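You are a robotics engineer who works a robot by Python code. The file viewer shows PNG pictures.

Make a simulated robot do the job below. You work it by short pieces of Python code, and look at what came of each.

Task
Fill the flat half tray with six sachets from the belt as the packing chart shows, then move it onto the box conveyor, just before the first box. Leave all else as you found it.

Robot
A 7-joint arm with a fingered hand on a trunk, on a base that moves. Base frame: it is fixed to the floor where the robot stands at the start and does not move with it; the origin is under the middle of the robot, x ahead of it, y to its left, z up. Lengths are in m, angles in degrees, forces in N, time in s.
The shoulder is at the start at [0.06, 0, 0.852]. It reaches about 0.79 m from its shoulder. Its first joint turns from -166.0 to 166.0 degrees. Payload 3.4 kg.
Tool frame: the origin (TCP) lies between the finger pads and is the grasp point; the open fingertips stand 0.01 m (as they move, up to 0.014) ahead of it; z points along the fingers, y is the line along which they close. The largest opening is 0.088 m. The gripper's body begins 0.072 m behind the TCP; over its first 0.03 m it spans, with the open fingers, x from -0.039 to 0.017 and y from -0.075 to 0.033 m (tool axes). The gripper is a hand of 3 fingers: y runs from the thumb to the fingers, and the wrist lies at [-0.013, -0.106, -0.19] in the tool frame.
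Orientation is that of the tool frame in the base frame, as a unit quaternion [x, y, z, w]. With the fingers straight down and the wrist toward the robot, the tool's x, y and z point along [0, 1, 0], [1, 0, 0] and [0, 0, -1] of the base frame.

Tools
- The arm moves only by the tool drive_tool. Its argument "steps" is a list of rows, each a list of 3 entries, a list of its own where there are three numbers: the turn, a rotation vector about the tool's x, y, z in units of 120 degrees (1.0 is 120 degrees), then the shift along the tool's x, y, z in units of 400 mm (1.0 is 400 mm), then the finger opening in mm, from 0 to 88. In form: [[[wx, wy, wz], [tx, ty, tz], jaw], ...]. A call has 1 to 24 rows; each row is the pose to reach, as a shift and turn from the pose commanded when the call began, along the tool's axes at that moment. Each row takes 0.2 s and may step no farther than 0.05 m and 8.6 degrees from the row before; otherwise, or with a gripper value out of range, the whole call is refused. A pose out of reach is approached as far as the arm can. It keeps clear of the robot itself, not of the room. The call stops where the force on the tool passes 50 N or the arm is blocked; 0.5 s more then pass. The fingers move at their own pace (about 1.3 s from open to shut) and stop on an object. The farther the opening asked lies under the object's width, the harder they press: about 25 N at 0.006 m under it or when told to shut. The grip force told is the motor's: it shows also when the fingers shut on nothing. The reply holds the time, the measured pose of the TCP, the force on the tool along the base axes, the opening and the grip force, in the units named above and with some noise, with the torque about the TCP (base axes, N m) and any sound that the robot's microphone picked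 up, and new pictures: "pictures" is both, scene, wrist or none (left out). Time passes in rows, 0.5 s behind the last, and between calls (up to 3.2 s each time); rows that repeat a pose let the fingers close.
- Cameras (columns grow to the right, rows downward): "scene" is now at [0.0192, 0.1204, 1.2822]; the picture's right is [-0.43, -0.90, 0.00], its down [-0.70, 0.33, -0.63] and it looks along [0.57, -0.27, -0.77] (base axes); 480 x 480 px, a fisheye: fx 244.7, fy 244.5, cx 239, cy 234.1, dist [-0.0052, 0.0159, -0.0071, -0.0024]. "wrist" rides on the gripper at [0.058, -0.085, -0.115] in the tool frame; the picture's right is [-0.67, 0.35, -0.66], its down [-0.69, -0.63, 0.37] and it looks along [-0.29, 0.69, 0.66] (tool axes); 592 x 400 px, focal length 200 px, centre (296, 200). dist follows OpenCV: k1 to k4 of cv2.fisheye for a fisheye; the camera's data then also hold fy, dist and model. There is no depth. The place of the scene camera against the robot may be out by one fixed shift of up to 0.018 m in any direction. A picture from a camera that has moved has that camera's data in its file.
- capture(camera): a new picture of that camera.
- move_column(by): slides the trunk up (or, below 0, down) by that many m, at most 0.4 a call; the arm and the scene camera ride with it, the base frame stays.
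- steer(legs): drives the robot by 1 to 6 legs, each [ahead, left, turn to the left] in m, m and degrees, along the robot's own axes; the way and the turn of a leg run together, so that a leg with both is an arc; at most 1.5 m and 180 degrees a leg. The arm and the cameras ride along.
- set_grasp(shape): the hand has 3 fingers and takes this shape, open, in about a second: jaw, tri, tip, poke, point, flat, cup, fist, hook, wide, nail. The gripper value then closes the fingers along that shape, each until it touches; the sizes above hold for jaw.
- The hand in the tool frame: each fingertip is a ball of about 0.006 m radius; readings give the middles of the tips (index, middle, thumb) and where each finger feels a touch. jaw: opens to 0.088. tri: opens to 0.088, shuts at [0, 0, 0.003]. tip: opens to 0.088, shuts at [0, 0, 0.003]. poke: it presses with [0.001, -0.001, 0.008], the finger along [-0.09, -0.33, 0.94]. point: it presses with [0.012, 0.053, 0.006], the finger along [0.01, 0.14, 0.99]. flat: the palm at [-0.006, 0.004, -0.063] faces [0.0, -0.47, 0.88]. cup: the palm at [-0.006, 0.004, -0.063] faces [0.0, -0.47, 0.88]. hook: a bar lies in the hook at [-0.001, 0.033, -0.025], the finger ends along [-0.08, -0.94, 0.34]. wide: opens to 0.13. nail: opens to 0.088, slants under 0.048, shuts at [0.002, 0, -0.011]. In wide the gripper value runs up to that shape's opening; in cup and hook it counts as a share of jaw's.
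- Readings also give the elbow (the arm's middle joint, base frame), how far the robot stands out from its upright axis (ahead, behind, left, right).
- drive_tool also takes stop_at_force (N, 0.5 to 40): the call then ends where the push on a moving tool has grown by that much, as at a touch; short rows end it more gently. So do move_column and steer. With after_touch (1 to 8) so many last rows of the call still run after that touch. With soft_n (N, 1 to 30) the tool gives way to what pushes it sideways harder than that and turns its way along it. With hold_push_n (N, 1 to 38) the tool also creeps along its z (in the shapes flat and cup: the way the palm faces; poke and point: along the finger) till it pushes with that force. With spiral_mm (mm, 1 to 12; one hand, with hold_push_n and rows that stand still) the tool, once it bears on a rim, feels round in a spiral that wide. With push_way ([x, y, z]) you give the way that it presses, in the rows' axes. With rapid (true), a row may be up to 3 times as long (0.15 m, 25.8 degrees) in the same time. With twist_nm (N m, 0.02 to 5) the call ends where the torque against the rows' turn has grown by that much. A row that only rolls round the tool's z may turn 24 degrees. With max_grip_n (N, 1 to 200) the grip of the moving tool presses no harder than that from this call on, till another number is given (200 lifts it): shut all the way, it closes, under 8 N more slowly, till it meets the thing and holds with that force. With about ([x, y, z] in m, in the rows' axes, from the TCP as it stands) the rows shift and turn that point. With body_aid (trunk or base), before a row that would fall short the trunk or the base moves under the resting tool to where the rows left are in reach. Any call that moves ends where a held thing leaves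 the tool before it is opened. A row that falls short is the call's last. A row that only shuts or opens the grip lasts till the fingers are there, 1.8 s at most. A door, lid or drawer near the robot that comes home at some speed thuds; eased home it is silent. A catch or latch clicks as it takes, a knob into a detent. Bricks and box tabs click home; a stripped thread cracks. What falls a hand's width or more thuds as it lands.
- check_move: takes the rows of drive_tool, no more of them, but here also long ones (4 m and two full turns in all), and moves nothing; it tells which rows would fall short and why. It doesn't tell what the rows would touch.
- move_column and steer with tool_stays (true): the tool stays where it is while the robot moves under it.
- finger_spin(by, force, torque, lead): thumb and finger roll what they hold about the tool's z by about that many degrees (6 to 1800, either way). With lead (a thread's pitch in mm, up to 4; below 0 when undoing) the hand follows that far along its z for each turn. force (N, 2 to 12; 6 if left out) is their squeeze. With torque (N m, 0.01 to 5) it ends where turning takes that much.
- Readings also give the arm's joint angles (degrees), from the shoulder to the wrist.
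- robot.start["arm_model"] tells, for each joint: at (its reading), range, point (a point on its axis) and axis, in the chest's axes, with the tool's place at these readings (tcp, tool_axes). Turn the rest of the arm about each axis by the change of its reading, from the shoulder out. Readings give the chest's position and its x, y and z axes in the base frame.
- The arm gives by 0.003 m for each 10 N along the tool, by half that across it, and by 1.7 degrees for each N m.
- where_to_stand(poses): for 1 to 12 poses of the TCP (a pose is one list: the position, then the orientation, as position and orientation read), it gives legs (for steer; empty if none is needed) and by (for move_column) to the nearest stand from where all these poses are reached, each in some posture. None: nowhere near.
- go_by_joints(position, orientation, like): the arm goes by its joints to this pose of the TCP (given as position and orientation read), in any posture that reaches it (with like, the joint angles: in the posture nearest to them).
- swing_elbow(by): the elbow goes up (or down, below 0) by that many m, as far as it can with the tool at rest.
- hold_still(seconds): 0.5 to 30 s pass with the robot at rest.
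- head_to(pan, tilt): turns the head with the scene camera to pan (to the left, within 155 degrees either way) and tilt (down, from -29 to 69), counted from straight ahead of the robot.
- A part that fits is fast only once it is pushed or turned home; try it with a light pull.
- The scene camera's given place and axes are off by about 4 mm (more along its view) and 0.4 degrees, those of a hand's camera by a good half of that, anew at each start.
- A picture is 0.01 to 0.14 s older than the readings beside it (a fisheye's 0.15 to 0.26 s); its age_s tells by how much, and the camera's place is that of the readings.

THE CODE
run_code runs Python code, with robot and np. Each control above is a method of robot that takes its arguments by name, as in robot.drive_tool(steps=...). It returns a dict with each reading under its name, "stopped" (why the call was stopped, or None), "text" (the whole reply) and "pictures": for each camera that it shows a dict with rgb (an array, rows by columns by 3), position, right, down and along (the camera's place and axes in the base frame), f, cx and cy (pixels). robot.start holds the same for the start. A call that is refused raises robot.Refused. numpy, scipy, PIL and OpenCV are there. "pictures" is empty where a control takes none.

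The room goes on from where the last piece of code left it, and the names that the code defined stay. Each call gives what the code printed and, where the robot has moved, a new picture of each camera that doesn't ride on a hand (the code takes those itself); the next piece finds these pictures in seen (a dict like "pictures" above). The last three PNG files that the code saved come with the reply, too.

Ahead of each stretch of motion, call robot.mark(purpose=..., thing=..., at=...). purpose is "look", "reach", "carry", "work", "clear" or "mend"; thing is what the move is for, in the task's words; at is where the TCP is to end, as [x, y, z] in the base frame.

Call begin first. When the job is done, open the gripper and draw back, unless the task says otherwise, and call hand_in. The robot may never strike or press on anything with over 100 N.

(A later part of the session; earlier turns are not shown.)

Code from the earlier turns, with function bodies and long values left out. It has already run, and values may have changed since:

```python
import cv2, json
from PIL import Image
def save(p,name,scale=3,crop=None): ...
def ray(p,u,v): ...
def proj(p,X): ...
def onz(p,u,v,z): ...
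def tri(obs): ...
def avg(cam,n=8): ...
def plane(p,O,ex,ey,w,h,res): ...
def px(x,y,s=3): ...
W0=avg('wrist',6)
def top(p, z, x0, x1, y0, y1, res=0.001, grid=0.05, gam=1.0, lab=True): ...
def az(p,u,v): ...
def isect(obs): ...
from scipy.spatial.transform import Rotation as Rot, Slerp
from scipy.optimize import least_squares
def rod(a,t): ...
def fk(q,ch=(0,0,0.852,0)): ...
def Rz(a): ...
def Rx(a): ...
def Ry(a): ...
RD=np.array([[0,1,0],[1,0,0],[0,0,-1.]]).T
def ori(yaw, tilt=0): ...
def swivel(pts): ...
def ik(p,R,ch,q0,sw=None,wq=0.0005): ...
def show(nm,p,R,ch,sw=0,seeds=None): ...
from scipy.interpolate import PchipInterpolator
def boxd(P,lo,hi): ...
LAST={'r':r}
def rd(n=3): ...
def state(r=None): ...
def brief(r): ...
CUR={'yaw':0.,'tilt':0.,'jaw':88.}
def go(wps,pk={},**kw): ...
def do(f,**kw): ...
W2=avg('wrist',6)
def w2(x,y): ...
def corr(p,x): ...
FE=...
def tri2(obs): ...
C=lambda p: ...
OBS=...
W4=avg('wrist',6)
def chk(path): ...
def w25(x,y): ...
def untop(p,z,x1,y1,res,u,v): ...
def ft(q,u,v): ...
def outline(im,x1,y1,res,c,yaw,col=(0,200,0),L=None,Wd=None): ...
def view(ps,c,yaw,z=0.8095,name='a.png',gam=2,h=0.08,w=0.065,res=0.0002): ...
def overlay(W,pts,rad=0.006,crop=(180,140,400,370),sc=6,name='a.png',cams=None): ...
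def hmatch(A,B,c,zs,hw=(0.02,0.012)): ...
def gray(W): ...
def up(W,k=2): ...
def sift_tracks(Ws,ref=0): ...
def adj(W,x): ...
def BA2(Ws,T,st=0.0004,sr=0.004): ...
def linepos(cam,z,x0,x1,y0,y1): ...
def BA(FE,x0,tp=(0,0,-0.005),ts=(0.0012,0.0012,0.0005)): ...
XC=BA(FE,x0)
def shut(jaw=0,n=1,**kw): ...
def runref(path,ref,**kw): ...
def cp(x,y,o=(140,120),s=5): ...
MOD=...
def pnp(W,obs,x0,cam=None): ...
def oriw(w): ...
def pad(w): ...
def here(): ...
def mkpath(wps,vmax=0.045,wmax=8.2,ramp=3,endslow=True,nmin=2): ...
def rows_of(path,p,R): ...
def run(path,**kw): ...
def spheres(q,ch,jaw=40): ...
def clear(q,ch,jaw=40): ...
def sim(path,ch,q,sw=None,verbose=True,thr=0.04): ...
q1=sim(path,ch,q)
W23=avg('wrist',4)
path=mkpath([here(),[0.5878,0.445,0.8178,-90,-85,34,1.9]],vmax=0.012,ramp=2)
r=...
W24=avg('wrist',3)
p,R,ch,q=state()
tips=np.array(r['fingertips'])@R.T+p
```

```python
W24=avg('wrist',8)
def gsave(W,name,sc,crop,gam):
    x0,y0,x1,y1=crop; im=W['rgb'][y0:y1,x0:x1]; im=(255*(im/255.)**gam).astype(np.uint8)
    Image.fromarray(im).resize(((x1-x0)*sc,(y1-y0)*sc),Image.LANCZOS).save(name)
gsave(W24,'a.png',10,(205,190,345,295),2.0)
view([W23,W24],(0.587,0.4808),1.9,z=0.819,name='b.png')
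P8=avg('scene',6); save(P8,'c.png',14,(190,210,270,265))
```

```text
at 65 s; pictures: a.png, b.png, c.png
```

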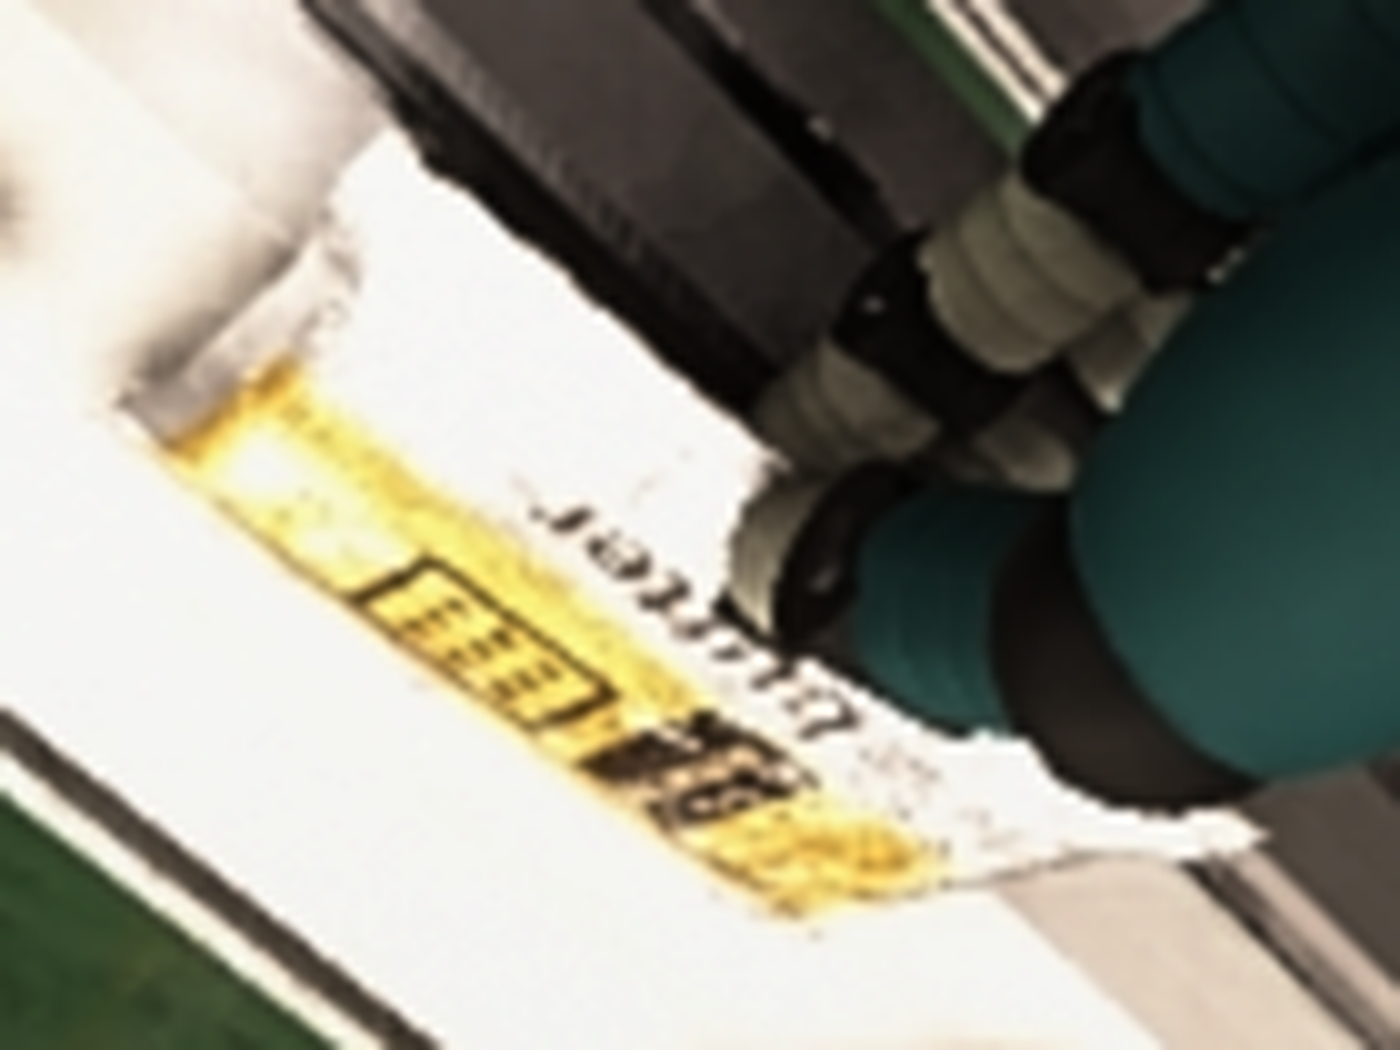

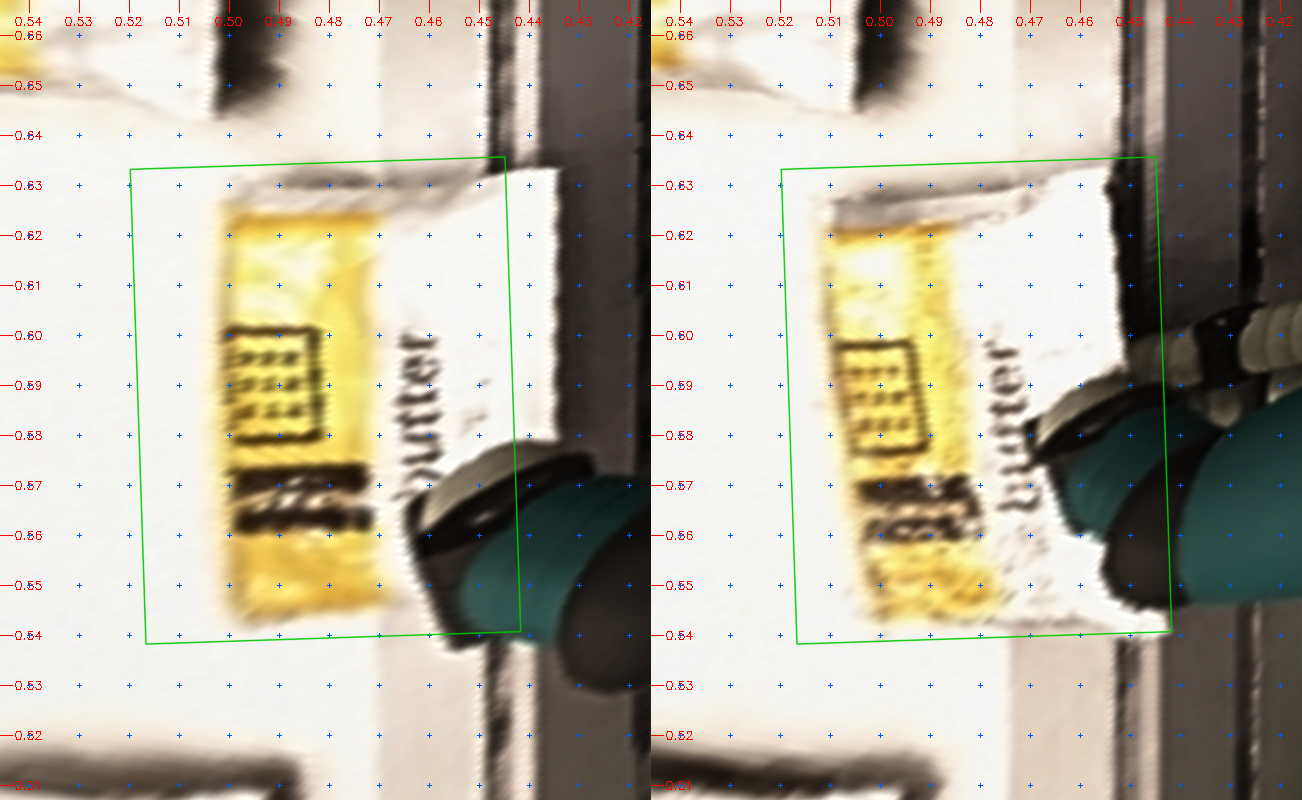

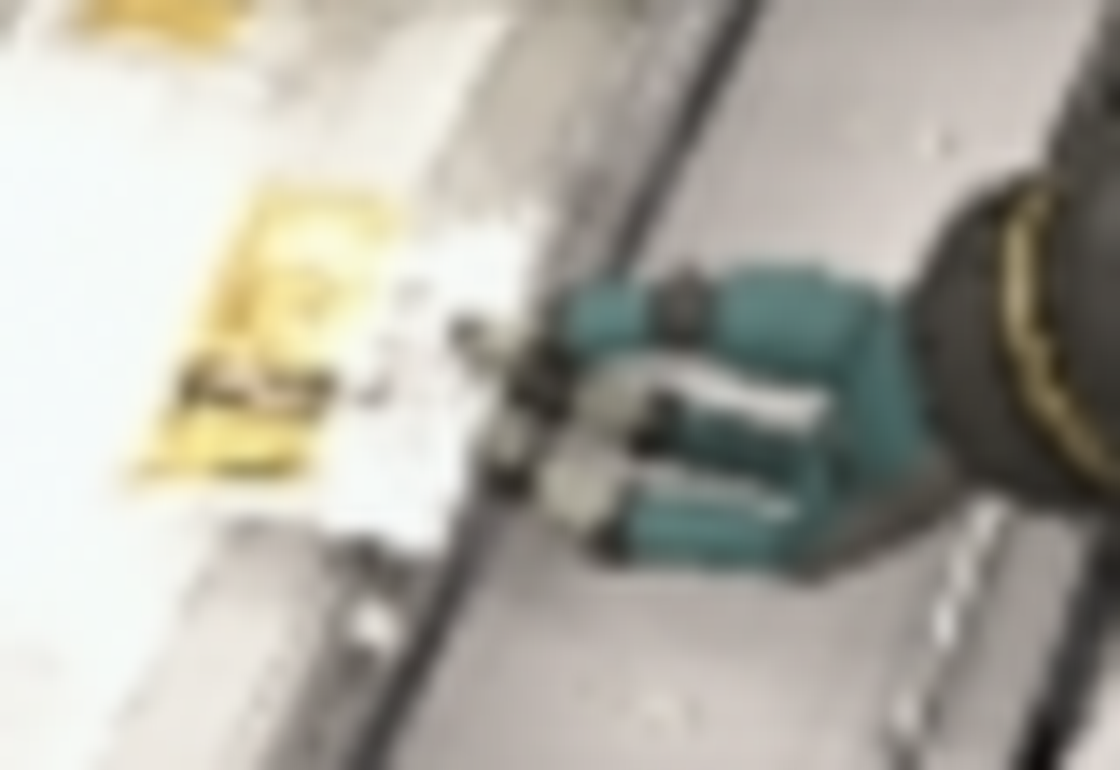

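```python
robot.mark(purpose='carry',thing='butter sachet to place 1 in the tray',at=[0.490,-0.092,0.82])
h=here()
path=[[h[0],h[1],h[2]+dz]+h[3:] for dz in (0.001,0.004,0.009,0.015,0.02,0.022)]
r=run(path); print(r['fingertips'])
W25=avg('wrist',8); gsave(W25,'a.png',10,(205,190,345,295),2.0)
P9=avg('scene',4); save(P9,'c.png',14,(190,205,270,260))
```

```text
t 66.5 pos [0.5884, 0.4446, 0.8411] q [0.738, 0.015, -0.011, -0.674] F [-0.2, 0.2, -0.6] w 0.0005 gf 8.0 stopped None
   joints [19.2, 44.5, 59.4, 101.7, 12.4, 31.0, 101.9] elbow [0.4099, 0.0423, 1.096] chest [0.1518, 0.0797, 0.922] base [0.1509, 0.0818, -0.3]
   >> touch: [[0.0037, -0.0018, 0.0042], [-0.0101, -0.0005, 0.0043], [-0.0006, -0.0037, 0.0025]]
   >> joints allow a turn about the tool's z of: [120.0, -360.0]
[[0.0039, 0.0017, 0.0029], [-0.0092, 0.0036, 0.0035], [0.0002, -0.0086, 0.0028]]
at 67 s; pictures: scene, a.png, c.png
```

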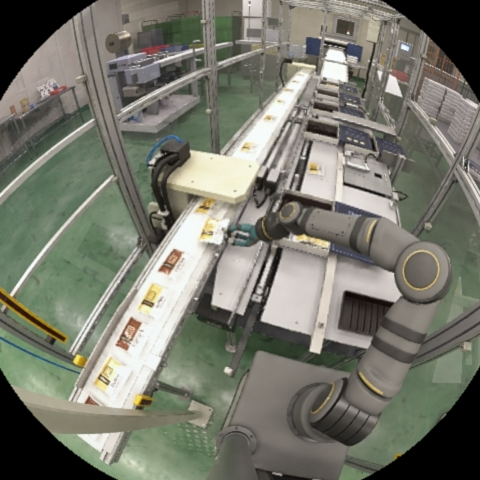

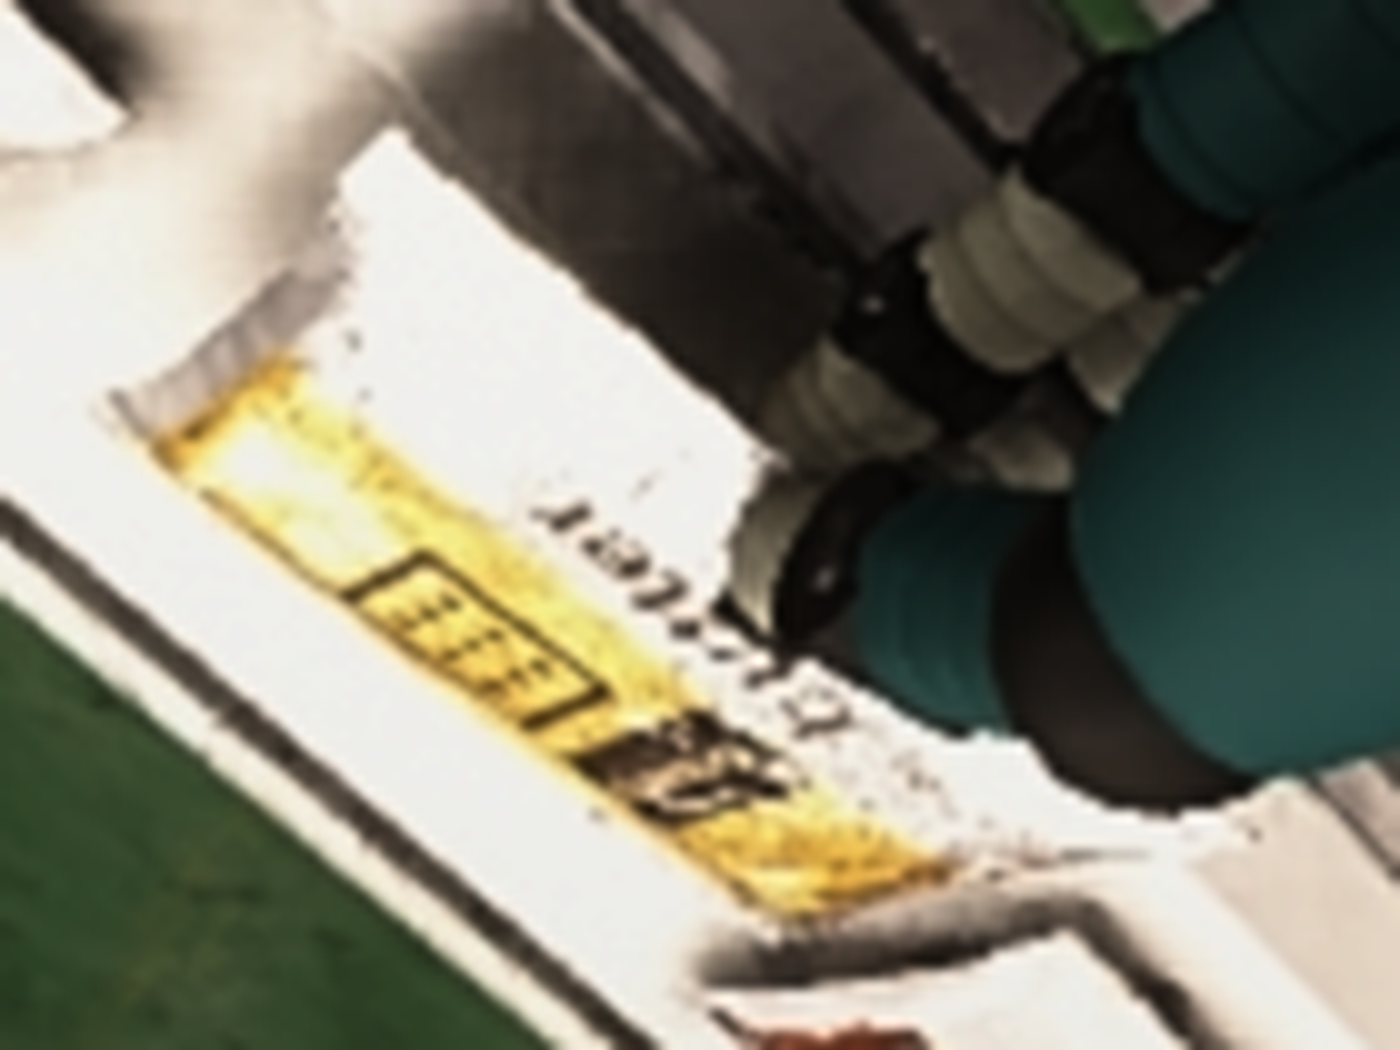

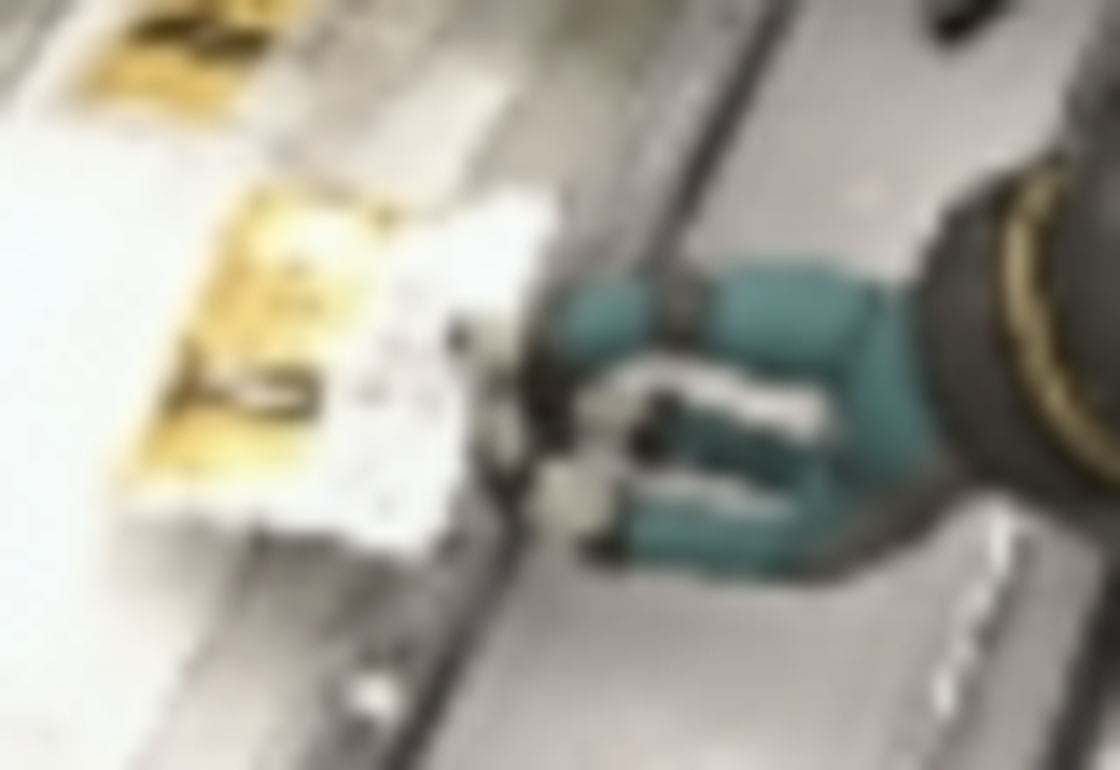

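```python
MOD['c4']=np.array([-0.0476,-0.0364,0])
def pnp2(views,x0,prior=None):
    def f(x):
        Rm=Rot.from_rotvec(x[3:]).as_matrix(); out=[]
        for cam,obs,w in views:
            M=np.array([MOD[k] for k in obs]); U=np.array(list(obs.values()))
            e=proj(cam,M@Rm.T+x[:3])-U
            if cam.get('model')=='fisheye': e=e-0.8*e.mean(0)
            out+=list(e.ravel()*w)
        if prior: out+=list(prior(x[:3],Rm))
        return np.array(out)
    o=least_squares(f,x0,loss='soft_l1'); print('res',np.round(o.fun,1))
    return o.x[:3],Rot.from_rotvec(o.x[3:]).as_matrix()
c10=lambda x,y: cp(x,y,(205,190),10)
c14=lambda x,y: cp(x,y,(190,205),14)
o1=dict(c3=c10(392,125),c4=c10(1268,835),c2=c10(108,398),l2=c10(415,548),l3=c10(616,692),l1=c10(340,598),l4=c10(535,728),y4=c10(295,355),y2=c10(955,865),b1=c10(697,705),b2=c10(797,790))
o2=dict(c3=c14(555,192),c4=c14(425,560),y4=c14(400,212),y3=c14(245,190),y1=c14(120,480),y2=c14(315,478))
p,R,ch,q=state()
def inhand(t,Rs,p,R):
    th=R.T@(t-p); Rh=R.T@Rs
    nom=np.array([[1,0,0],[0,0,1],[0,-1,0.]]).T   # sachet x=tool x, y=tool z, z=-tool y
    print('centre in tool',th,'rot vs nominal (sachet xyz)',Rot.from_matrix(nom.T@Rh).as_euler('xyz',degrees=True).round(1),'pinch in sachet',Rh.T@(np.array([0,-0.0028,0.003])-th))
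    return th,Rh
t,Rs=pnp2([(C(W25),o1,1)],[0.587,0.48,0.84,0,0,0]); print(t,Rot.from_matrix(Rs).as_euler('xyz',degrees=True)); inhand(t,Rs,p,R)
t,Rs=pnp2([(C(W25),o1,1),(C(P9),o2,1)],[0.587,0.48,0.84,0,0,0]); print(t,Rot.from_matrix(Rs).as_euler('xyz',degrees=True)); TH,RH=inhand(t,Rs,p,R)
```

```text
res [-0.4  0.1 -1.8  0.7 -1.4  1.6  1.3 -0.1 -0.4 -0.4  0.9 -0.3 -1.5 -0.3  0.2 -0.4  0.6  1.2  0.5 -0.3  1.2 -0.7]
[0.5806 0.4859 0.8351] [-5.9924 -0.3905  6.3012]
centre in tool [-0.0063  0.0021  0.042 ] rot vs nominal (sachet xyz) [-0.8 -0.5  4.1] pinch in sachet [ 0.0035 -0.0394  0.0044]
res [-0.6 -0.  -1.7  0.8 -1.3  1.6  1.3 -0.1 -0.4 -0.3  1.  -0.3 -1.4 -0.2  0.1 -0.5  0.7  1.3  0.5 -0.3  1.2 -0.6 -0.4  0.5  0.  -0.4  0.3 -0.8 -0.3 -0.3 -0.9
  1.1 -1.8  1.1]
[0.5807 0.4857 0.8353] [-6.0438 -0.2177  6.4612]
centre in tool [-0.0062  0.002   0.0417] rot vs nominal (sachet xyz) [-0.8 -0.4  4.3] pinch in sachet [ 0.0033 -0.0391  0.0042]
at 67 s; pictures: none, as the robot has not moved
```

```python
for k in MOD: MOD[k]=MOD[k]*np.array([0.985,0.985,1])
SL,SW=0.0935,0.072
pin=R@np.array([0,-0.0028,0.003])+p
prior=lambda t,Rm:((Rm.T@(pin-t))[1:]-[-0.0335,0])/[0.002,0.001]
t,Rs=pnp2([(C(W25),o1,1),(C(P9),o2,1)],[0.587,0.48,0.84,0,0,0],prior); TH,RH=inhand(t,Rs,p,R)
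TRAY=dict(c=np.array([0.490,-0.0112]),yaw=-0.3,floor=0.753,rim=0.7795,pitch=0.0203)
def traylines():
    Rt=Rz(TRAY['yaw']); c=np.r_[TRAY['c'],0]; L=[]
    def P(x,y,z): return Rt@[x,y,0]+c+[0,0,z]
    for k in range(6):
        y=(k-2.5)*TRAY['pitch']; L.append((P(-0.052,y,TRAY['floor']+0.003),P(0.052,y,TRAY['floor']+0.003)))
    for (a,b,z) in ((0.0572,0.091,TRAY['rim']),(0.052,0.0865,TRAY['floor'])):
        Q=[P(a,b,z),P(a,-b,z),P(-a,-b,z),P(-a,b,z)]; L+=[(Q[i],Q[(i+1)%4]) for i in range(4)]
    return L
def drawlines(W,L,crop=None,sc=3,gam=0.6,L2=()):
    x0,y0,x1,y1=crop or (0,0,W['rgb'].shape[1],W['rgb'].shape[0]); im=W['rgb'][y0:y1,x0:x1]; im=(255*(im/255.)**gam).astype(np.uint8)
    im=np.array(Image.fromarray(im).resize(((x1-x0)*sc,(y1-y0)*sc),Image.LANCZOS)); cam=C(W)
    for LL,col in ((L,(0,255,0)),(L2,(255,0,0))):
        for a,b in LL:
            uv=(proj(cam,np.linspace(a,b,8))-[x0,y0]+.5)*sc
            cv2.polylines(im,[np.round(np.clip(uv,-9000,9000)*16).astype(np.int32)],False,col,1,cv2.LINE_AA,4)
    return im
Image.fromarray(np.hstack([drawlines(W2,traylines(),(60,110,310,330),3),drawlines(W4,traylines(),(130,180,340,400),3)])).save('a.png')
def towp(p,R,jaw):
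    # R = Rz(psi) Rx(-tilt) Rz(yaw) RD
    a=Rot.from_matrix(R@RD.T).as_euler('ZXZ',degrees=True)
    if abs(a[0])>90: a=np.array([a[0]-np.sign(a[0])*180,-a[1],a[2]-np.sign(a[2])*180])
    return [*p,a[2],-a[1],jaw,a[0]]
def place_wp(k,theta=55,d=0.007,h=0.0015,up=0.0,dx=0.0):
    Rt=Rz(TRAY['yaw']); foot=Rt@[dx,(k-3.5)*TRAY['pitch']-d,0]+np.r_[TRAY['c'],TRAY['floor']+h+up]
    Rs=Rt@Rx(-theta); c=foot-Rs[:,1]*SW/2; Rh=Rs@RH.T
    return towp(c-Rh@TH,Rh,0)
wp=place_wp(1); hv=place_wp(1,up=0.04); print(np.round(wp,4))
path=mkpath([here(),[0.585,0.42,0.885,-90,-80,0,1],[0.55,0.20,0.905,-89,-60,0,-2],[0.505,-0.04,0.885,hv[3],-40,0,hv[6]],hv])
q1=sim(path,ch,q); c=chk(path); sim(mkpath([hv,wp]),ch,q1)
```

```text
res [-0.9  0.  -0.7  1.5 -1.9  0.8  1.1 -0.1 -0.3 -0.2  0.7 -0.6 -1.5 -0.4 -0.4 -0.5  1.2  1.6  0.7 -0.   1.6 -0.3 -0.2  0.4  0.1 -0.7  0.6 -0.9  0.2 -0.4 -0.4
  0.9 -1.5  0.8 -0.4  1.2]
centre in tool [-0.0043 -0.0005  0.0369] rot vs nominal (sachet xyz) [-1.7 -1.   3.7] pinch in sachet [ 0.0021 -0.0342  0.0012]
[  0.4914  -0.1123   0.8134 -85.9745 -36.8079   0.      -6.5476]
 rows 16 bad 0 qend [ 76.   3.  37. 115.  -1.  60.  54.] qmin [ 19. -12.  37. 102.  -1.  31.  54.] qmax [ 76.  44.  68. 119.  30.  72. 107.] maxstep [10.  9.  5.  3.  6.  6.  9.] elbow [0.24 0.04 1.18]
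  near: {'belt': (0.028, 'tip')}
check: every row is in reach
fingertips at the last pose, as now bent (base frame): [[0.493, -0.111, 0.85], [0.48, -0.111, 0.849], [0.489, -0.103, 0.857]]
 rows 3 bad 0 qend [ 75.   8.  37. 119.  -4.  53.  56.] qmin [ 75.   3.  37. 115.  -4.  53.  54.] qmax [ 76.   8.  37. 119.  -1.  60.  56.] maxstep [1. 2. 0. 2. 2. 4. 1.] elbow [0.25 0.02 1.18]
  near: {}
at 67 s; pictures: scene, a.png
```

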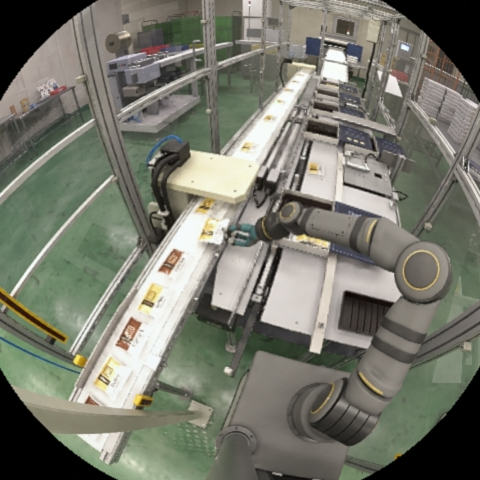

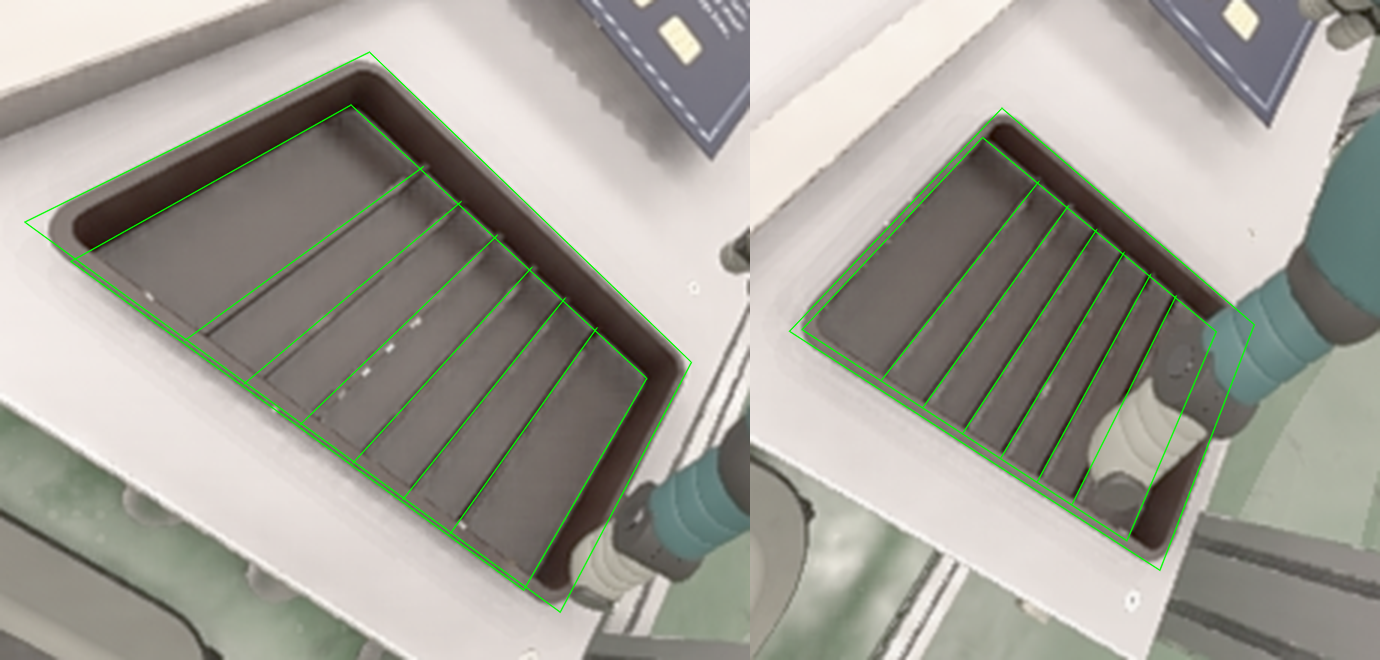

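```python
TRAY['yaw']=-0.6
wp=place_wp(1); hv=place_wp(1,up=0.04)
robot.mark(purpose='carry',thing='butter sachet to place 1 in the tray',at=[float(a) for a in wp[:3]])
path=mkpath([here(),[0.585,0.42,0.885,-90,-80,0,1],[0.56,0.20,0.905,-89,-60,0,-2],[0.51,-0.04,0.885,hv[3],-40,0,hv[6]],hv],vmax=0.04)
r=run(path); print(r['fingertips'])
def sachlines(t,Rs):
    Q=[Rs@[a*SL/2,b*SW/2,0]+t for a,b in((1,1),(1,-1),(-1,-1),(-1,1))]
    L=[(Q[i],Q[(i+1)%4]) for i in range(4)]
    Q=[Rs@MOD[k]+t for k in('l1','l2','l3','l4')]
    return L+[(Q[i],Q[(i+1)%4]) for i in range(4)]
W26=avg('wrist',8); p,R,ch,q=state()
Image.fromarray(drawlines(W26,traylines(),(130,130,400,370),5,0.8,sachlines(R@TH+p,R@RH))).save('a.png')
P10=avg('scene',4); Image.fromarray(drawlines(P10,traylines(),(320,230,450,360),8,0.8,sachlines(R@TH+p,R@RH))).save('b.png')
```

```text
t 70.7 pos [0.4869, -0.1118, 0.8533] q [0.948, -0.023, 0.03, -0.316] F [-0.1, -0.8, 0.1] w 0.0002 gf 7.9 stopped None
   joints [82.0, 2.1, 41.7, 115.9, 0.0, 60.5, 53.3] elbow [0.2389, 0.0481, 1.1791] chest [0.1516, 0.0794, 0.9212] base [0.1509, 0.0819, -0.3]
   >> touch: [[0.0043, -0.0031, 0.0038], [-0.0101, -0.001, 0.0038], [0.0, -0.0041, 0.0024]]
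   >> joints allow a turn about the tool's z of: [90.0, -200.0]
[[0.0034, 0.0007, 0.003], [-0.0092, 0.0036, 0.0035], [0.0007, -0.0076, 0.0022]]
at 71 s; pictures: scene, a.png, b.png
```

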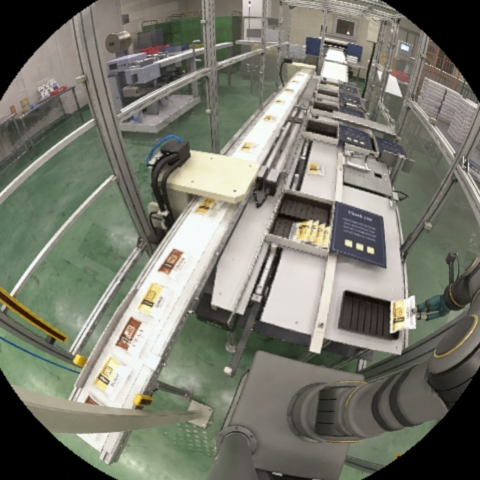

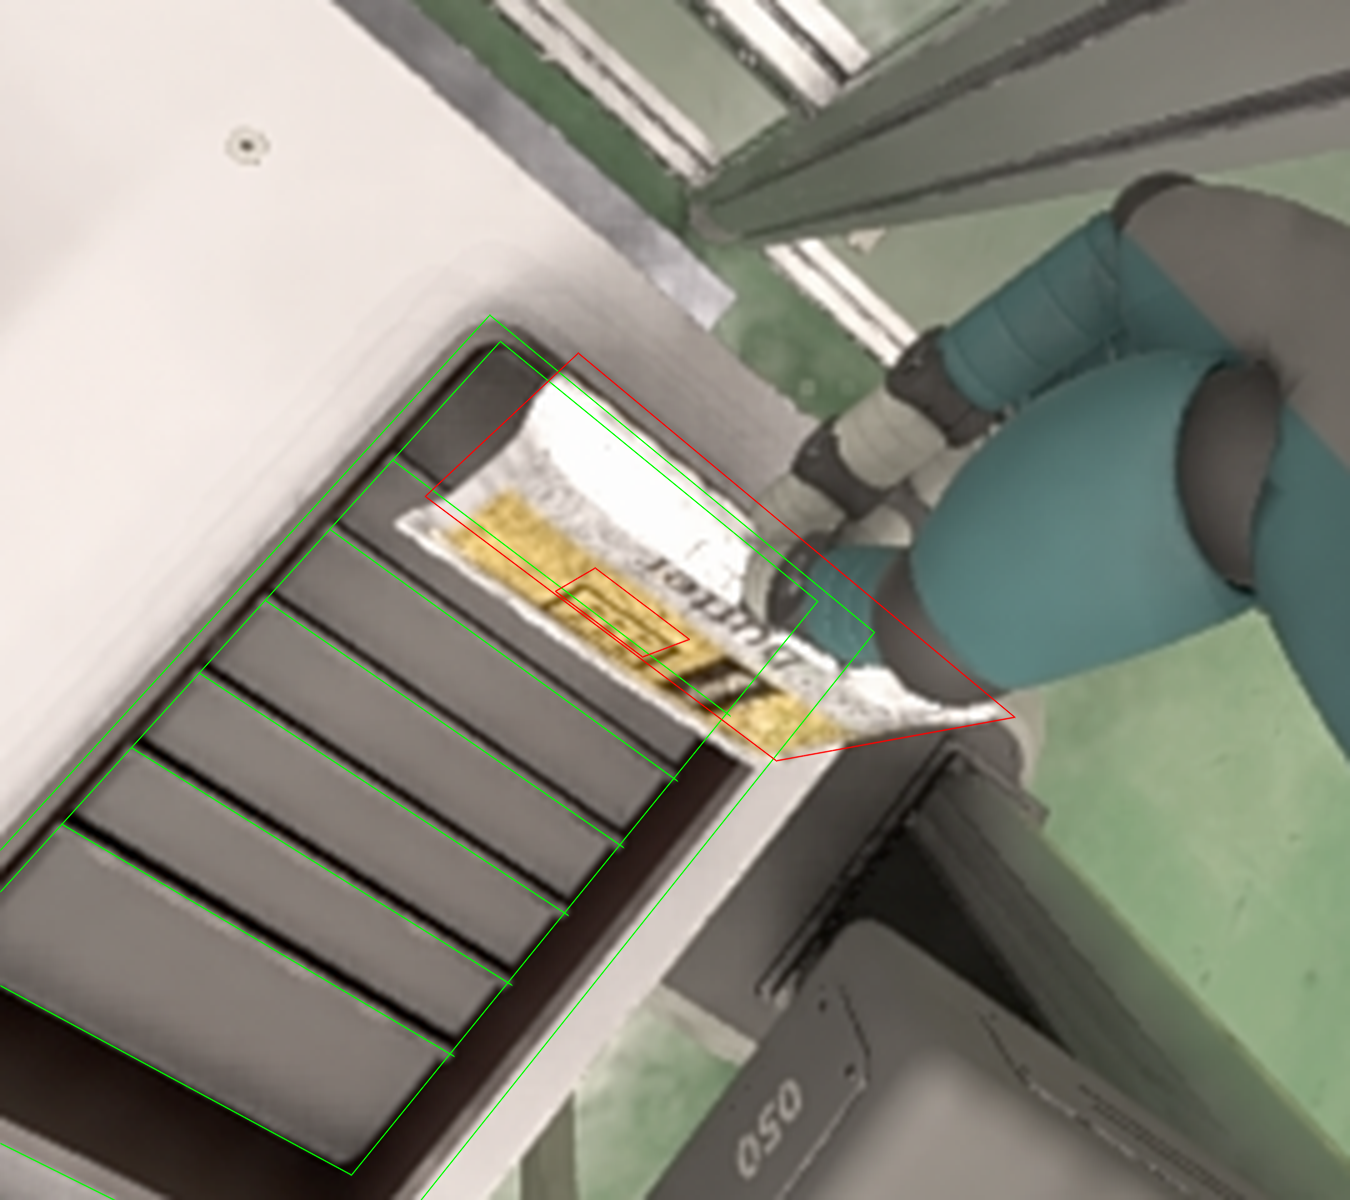

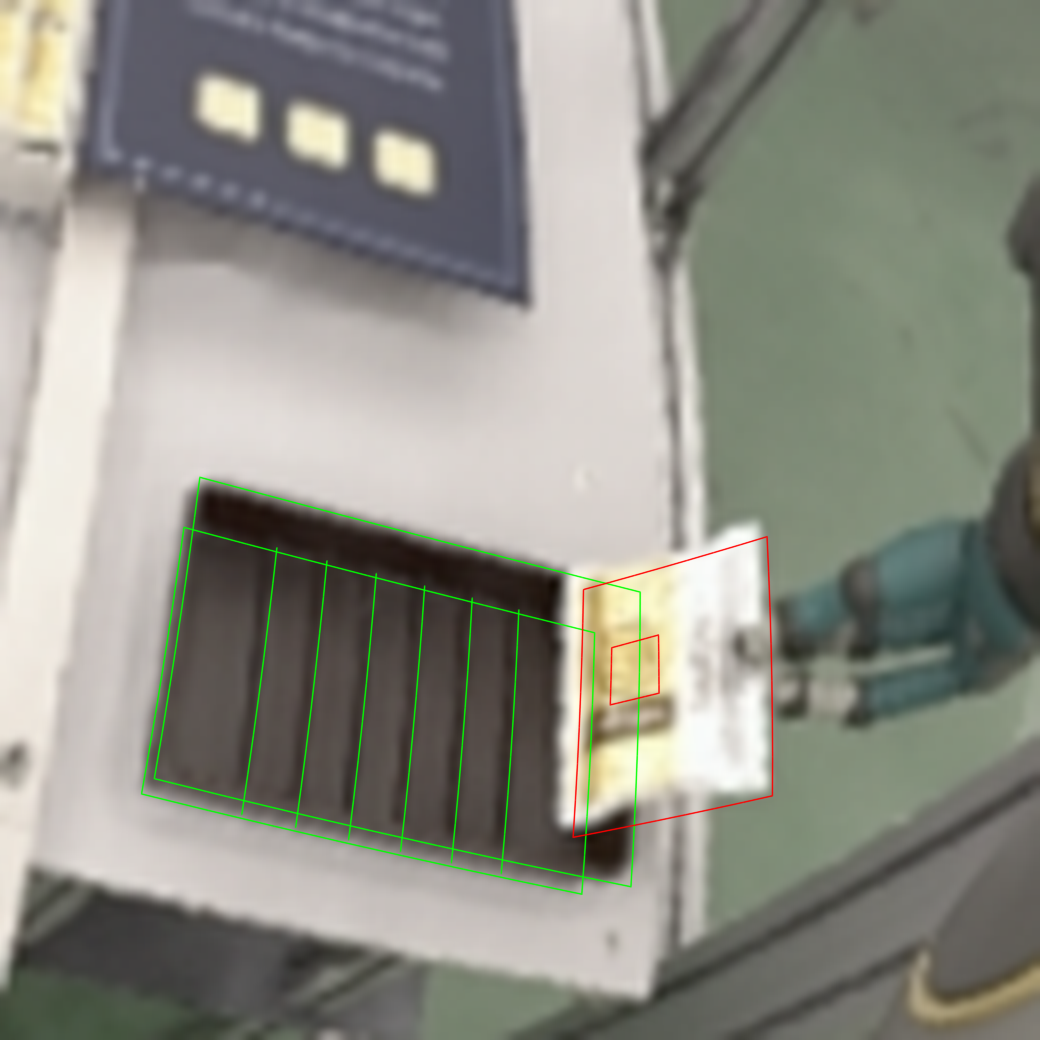

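```python
save(W26,'a.png',3)
gsave(W26,'b.png',10,(200,190,340,295),1.3)
save(P10,'c.png',20,(382,288,430,342))
```

```text
at 71 s; pictures: a.png, b.png, c.png
```

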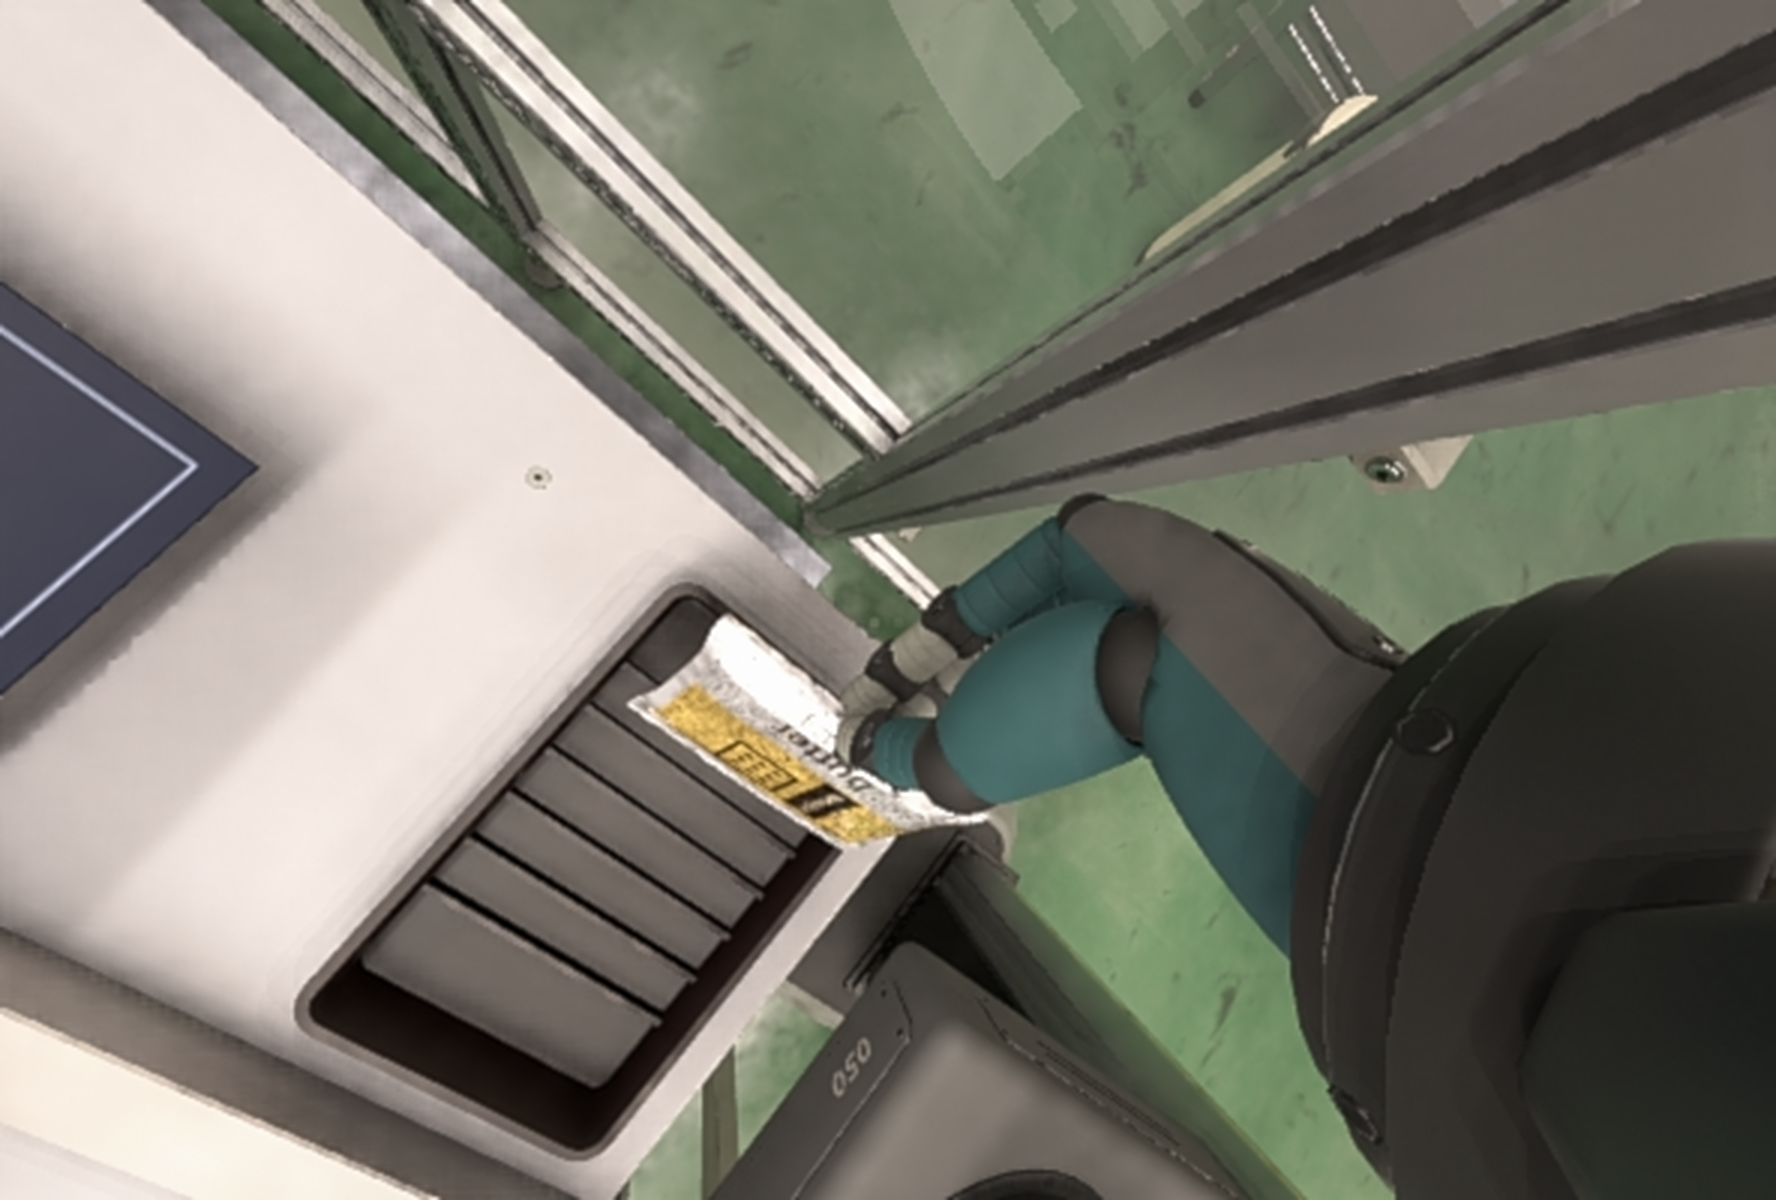

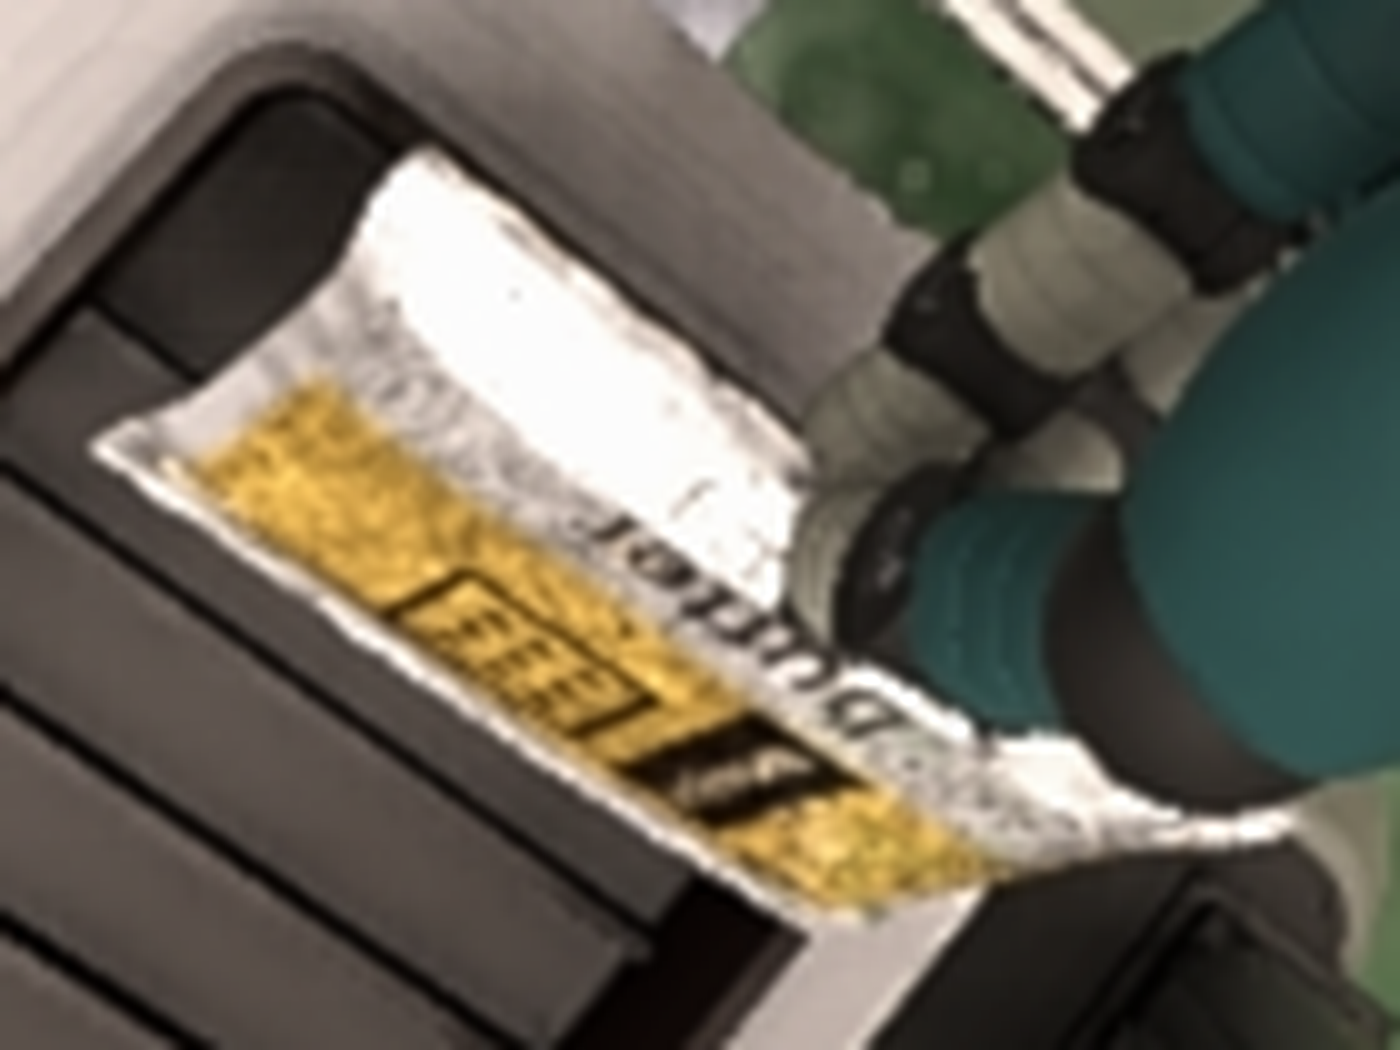

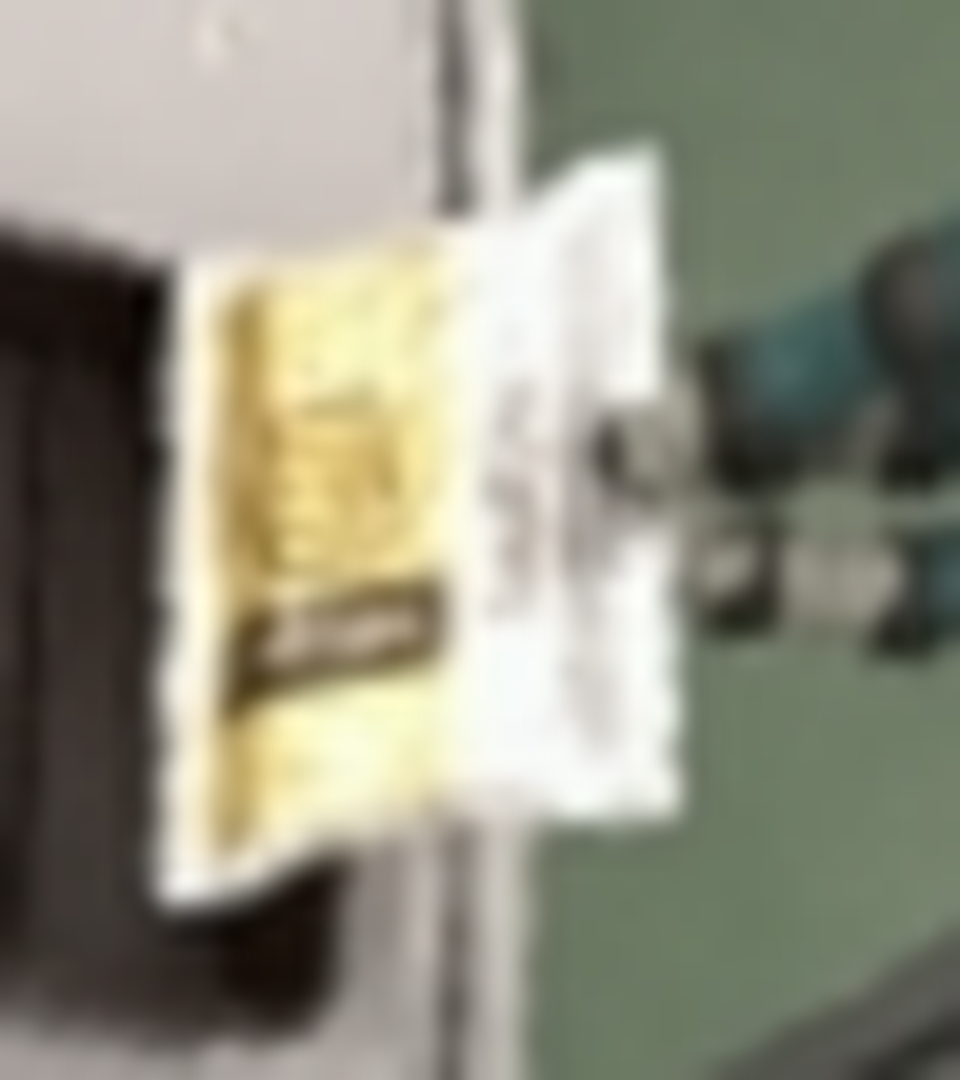

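```python
FE['screw2']+=[(W26,*px(538,477))]
FE['lidNR']+=[(W26,*px(259,467))]
FE['lidline']=[(W26,*px(196,465)),(W2,*w2(591,309)),(W4,*w2(605.5,429.5))]
FE['shelf']=[(W26,*px(832,567)),(W0,*w2(350,500))]; FE.pop('shelf')
print(tri2([(C(p_),u,v) for p_,u,v in FE['screw2']])); print(tri2([(C(p_),u,v) for p_,u,v in FE['lidNR']])); print(tri2([(C(p_),u,v) for p_,u,v in FE['lidline']]))
FE.pop('lidline')
XC1=XC.copy()
Xa=BA(FE,XC,tp=(0,0,-0.003),ts=(0.002,0.002,0.003)); print(Xa)
for k in ('screw','screw2','lidNR','logo'): 
    X,e=tri2([(corr(p_,Xa),u,v) for p_,u,v in FE[k]]); print(k,X,np.round(np.linalg.norm(e,axis=1),1))
for X_,nm in ((XC,'a.png'),(Xa,'b.png')):
    ims=[np.hstack([top(corr(q_,X_),z,0.42,0.57,-0.12,0.10,0.0004,0.01,gam=0.55) for q_ in (W2,W4,W26)]) for z in (0.753,0.7795)]
    Image.fromarray(np.vstack(ims)).save(nm)
```

```text
(array([ 0.6094, -0.0969,  0.7504]), array([[-0.033 , -0.3378],
       [ 0.3912,  0.1417],
       [-0.2416,  0.0175],
       [-1.0038, -0.8262],
       [ 0.2045,  0.3722],
       [ 0.0983,  0.2804],
       [ 0.2002,  0.0362]]))
(array([ 0.6531, -0.0523,  0.7883]), array([[-0.2156,  0.3301],
       [ 0.3877, -0.296 ],
       [ 0.2155,  0.1308],
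       [ 0.3417,  0.0212],
       [ 0.3229,  0.3136],
       [-0.6114, -0.443 ],
       [ 0.5031, -0.0937],
       [ 0.2306,  0.7051],
       [-0.7632,  0.3999],
       [-2.073 ,  0.0368]]))
(array([ 0.6635, -0.0432,  0.789 ]), array([[-2.701 , -0.1813],
       [ 0.577 ,  0.8574],
       [-1.0414,  0.8218]]))
[ 0.0062 -0.0109 -0.0028  0.0025  0.0013  0.0051 -0.0023  0.0004 -0.0034 -0.001  -0.0108 -0.0067]
screw [ 0.4204 -0.1133  0.7481] [0.7 0.1 0.5 0.4 0.6 0.4 0.8 0.6]
screw2 [ 0.6099 -0.096   0.7475] [0.4 0.4 0.4 1.5 0.3 0.1 1.1]
lidNR [ 0.6535 -0.0514  0.7857] [0.2 0.6 0.2 0.2 0.3 0.9 0.4 0.6 0.8 0.5]
logo [0.5841 0.5517 0.8153] [0.6 0.5]
at 71 s; pictures: a.png, b.png
```

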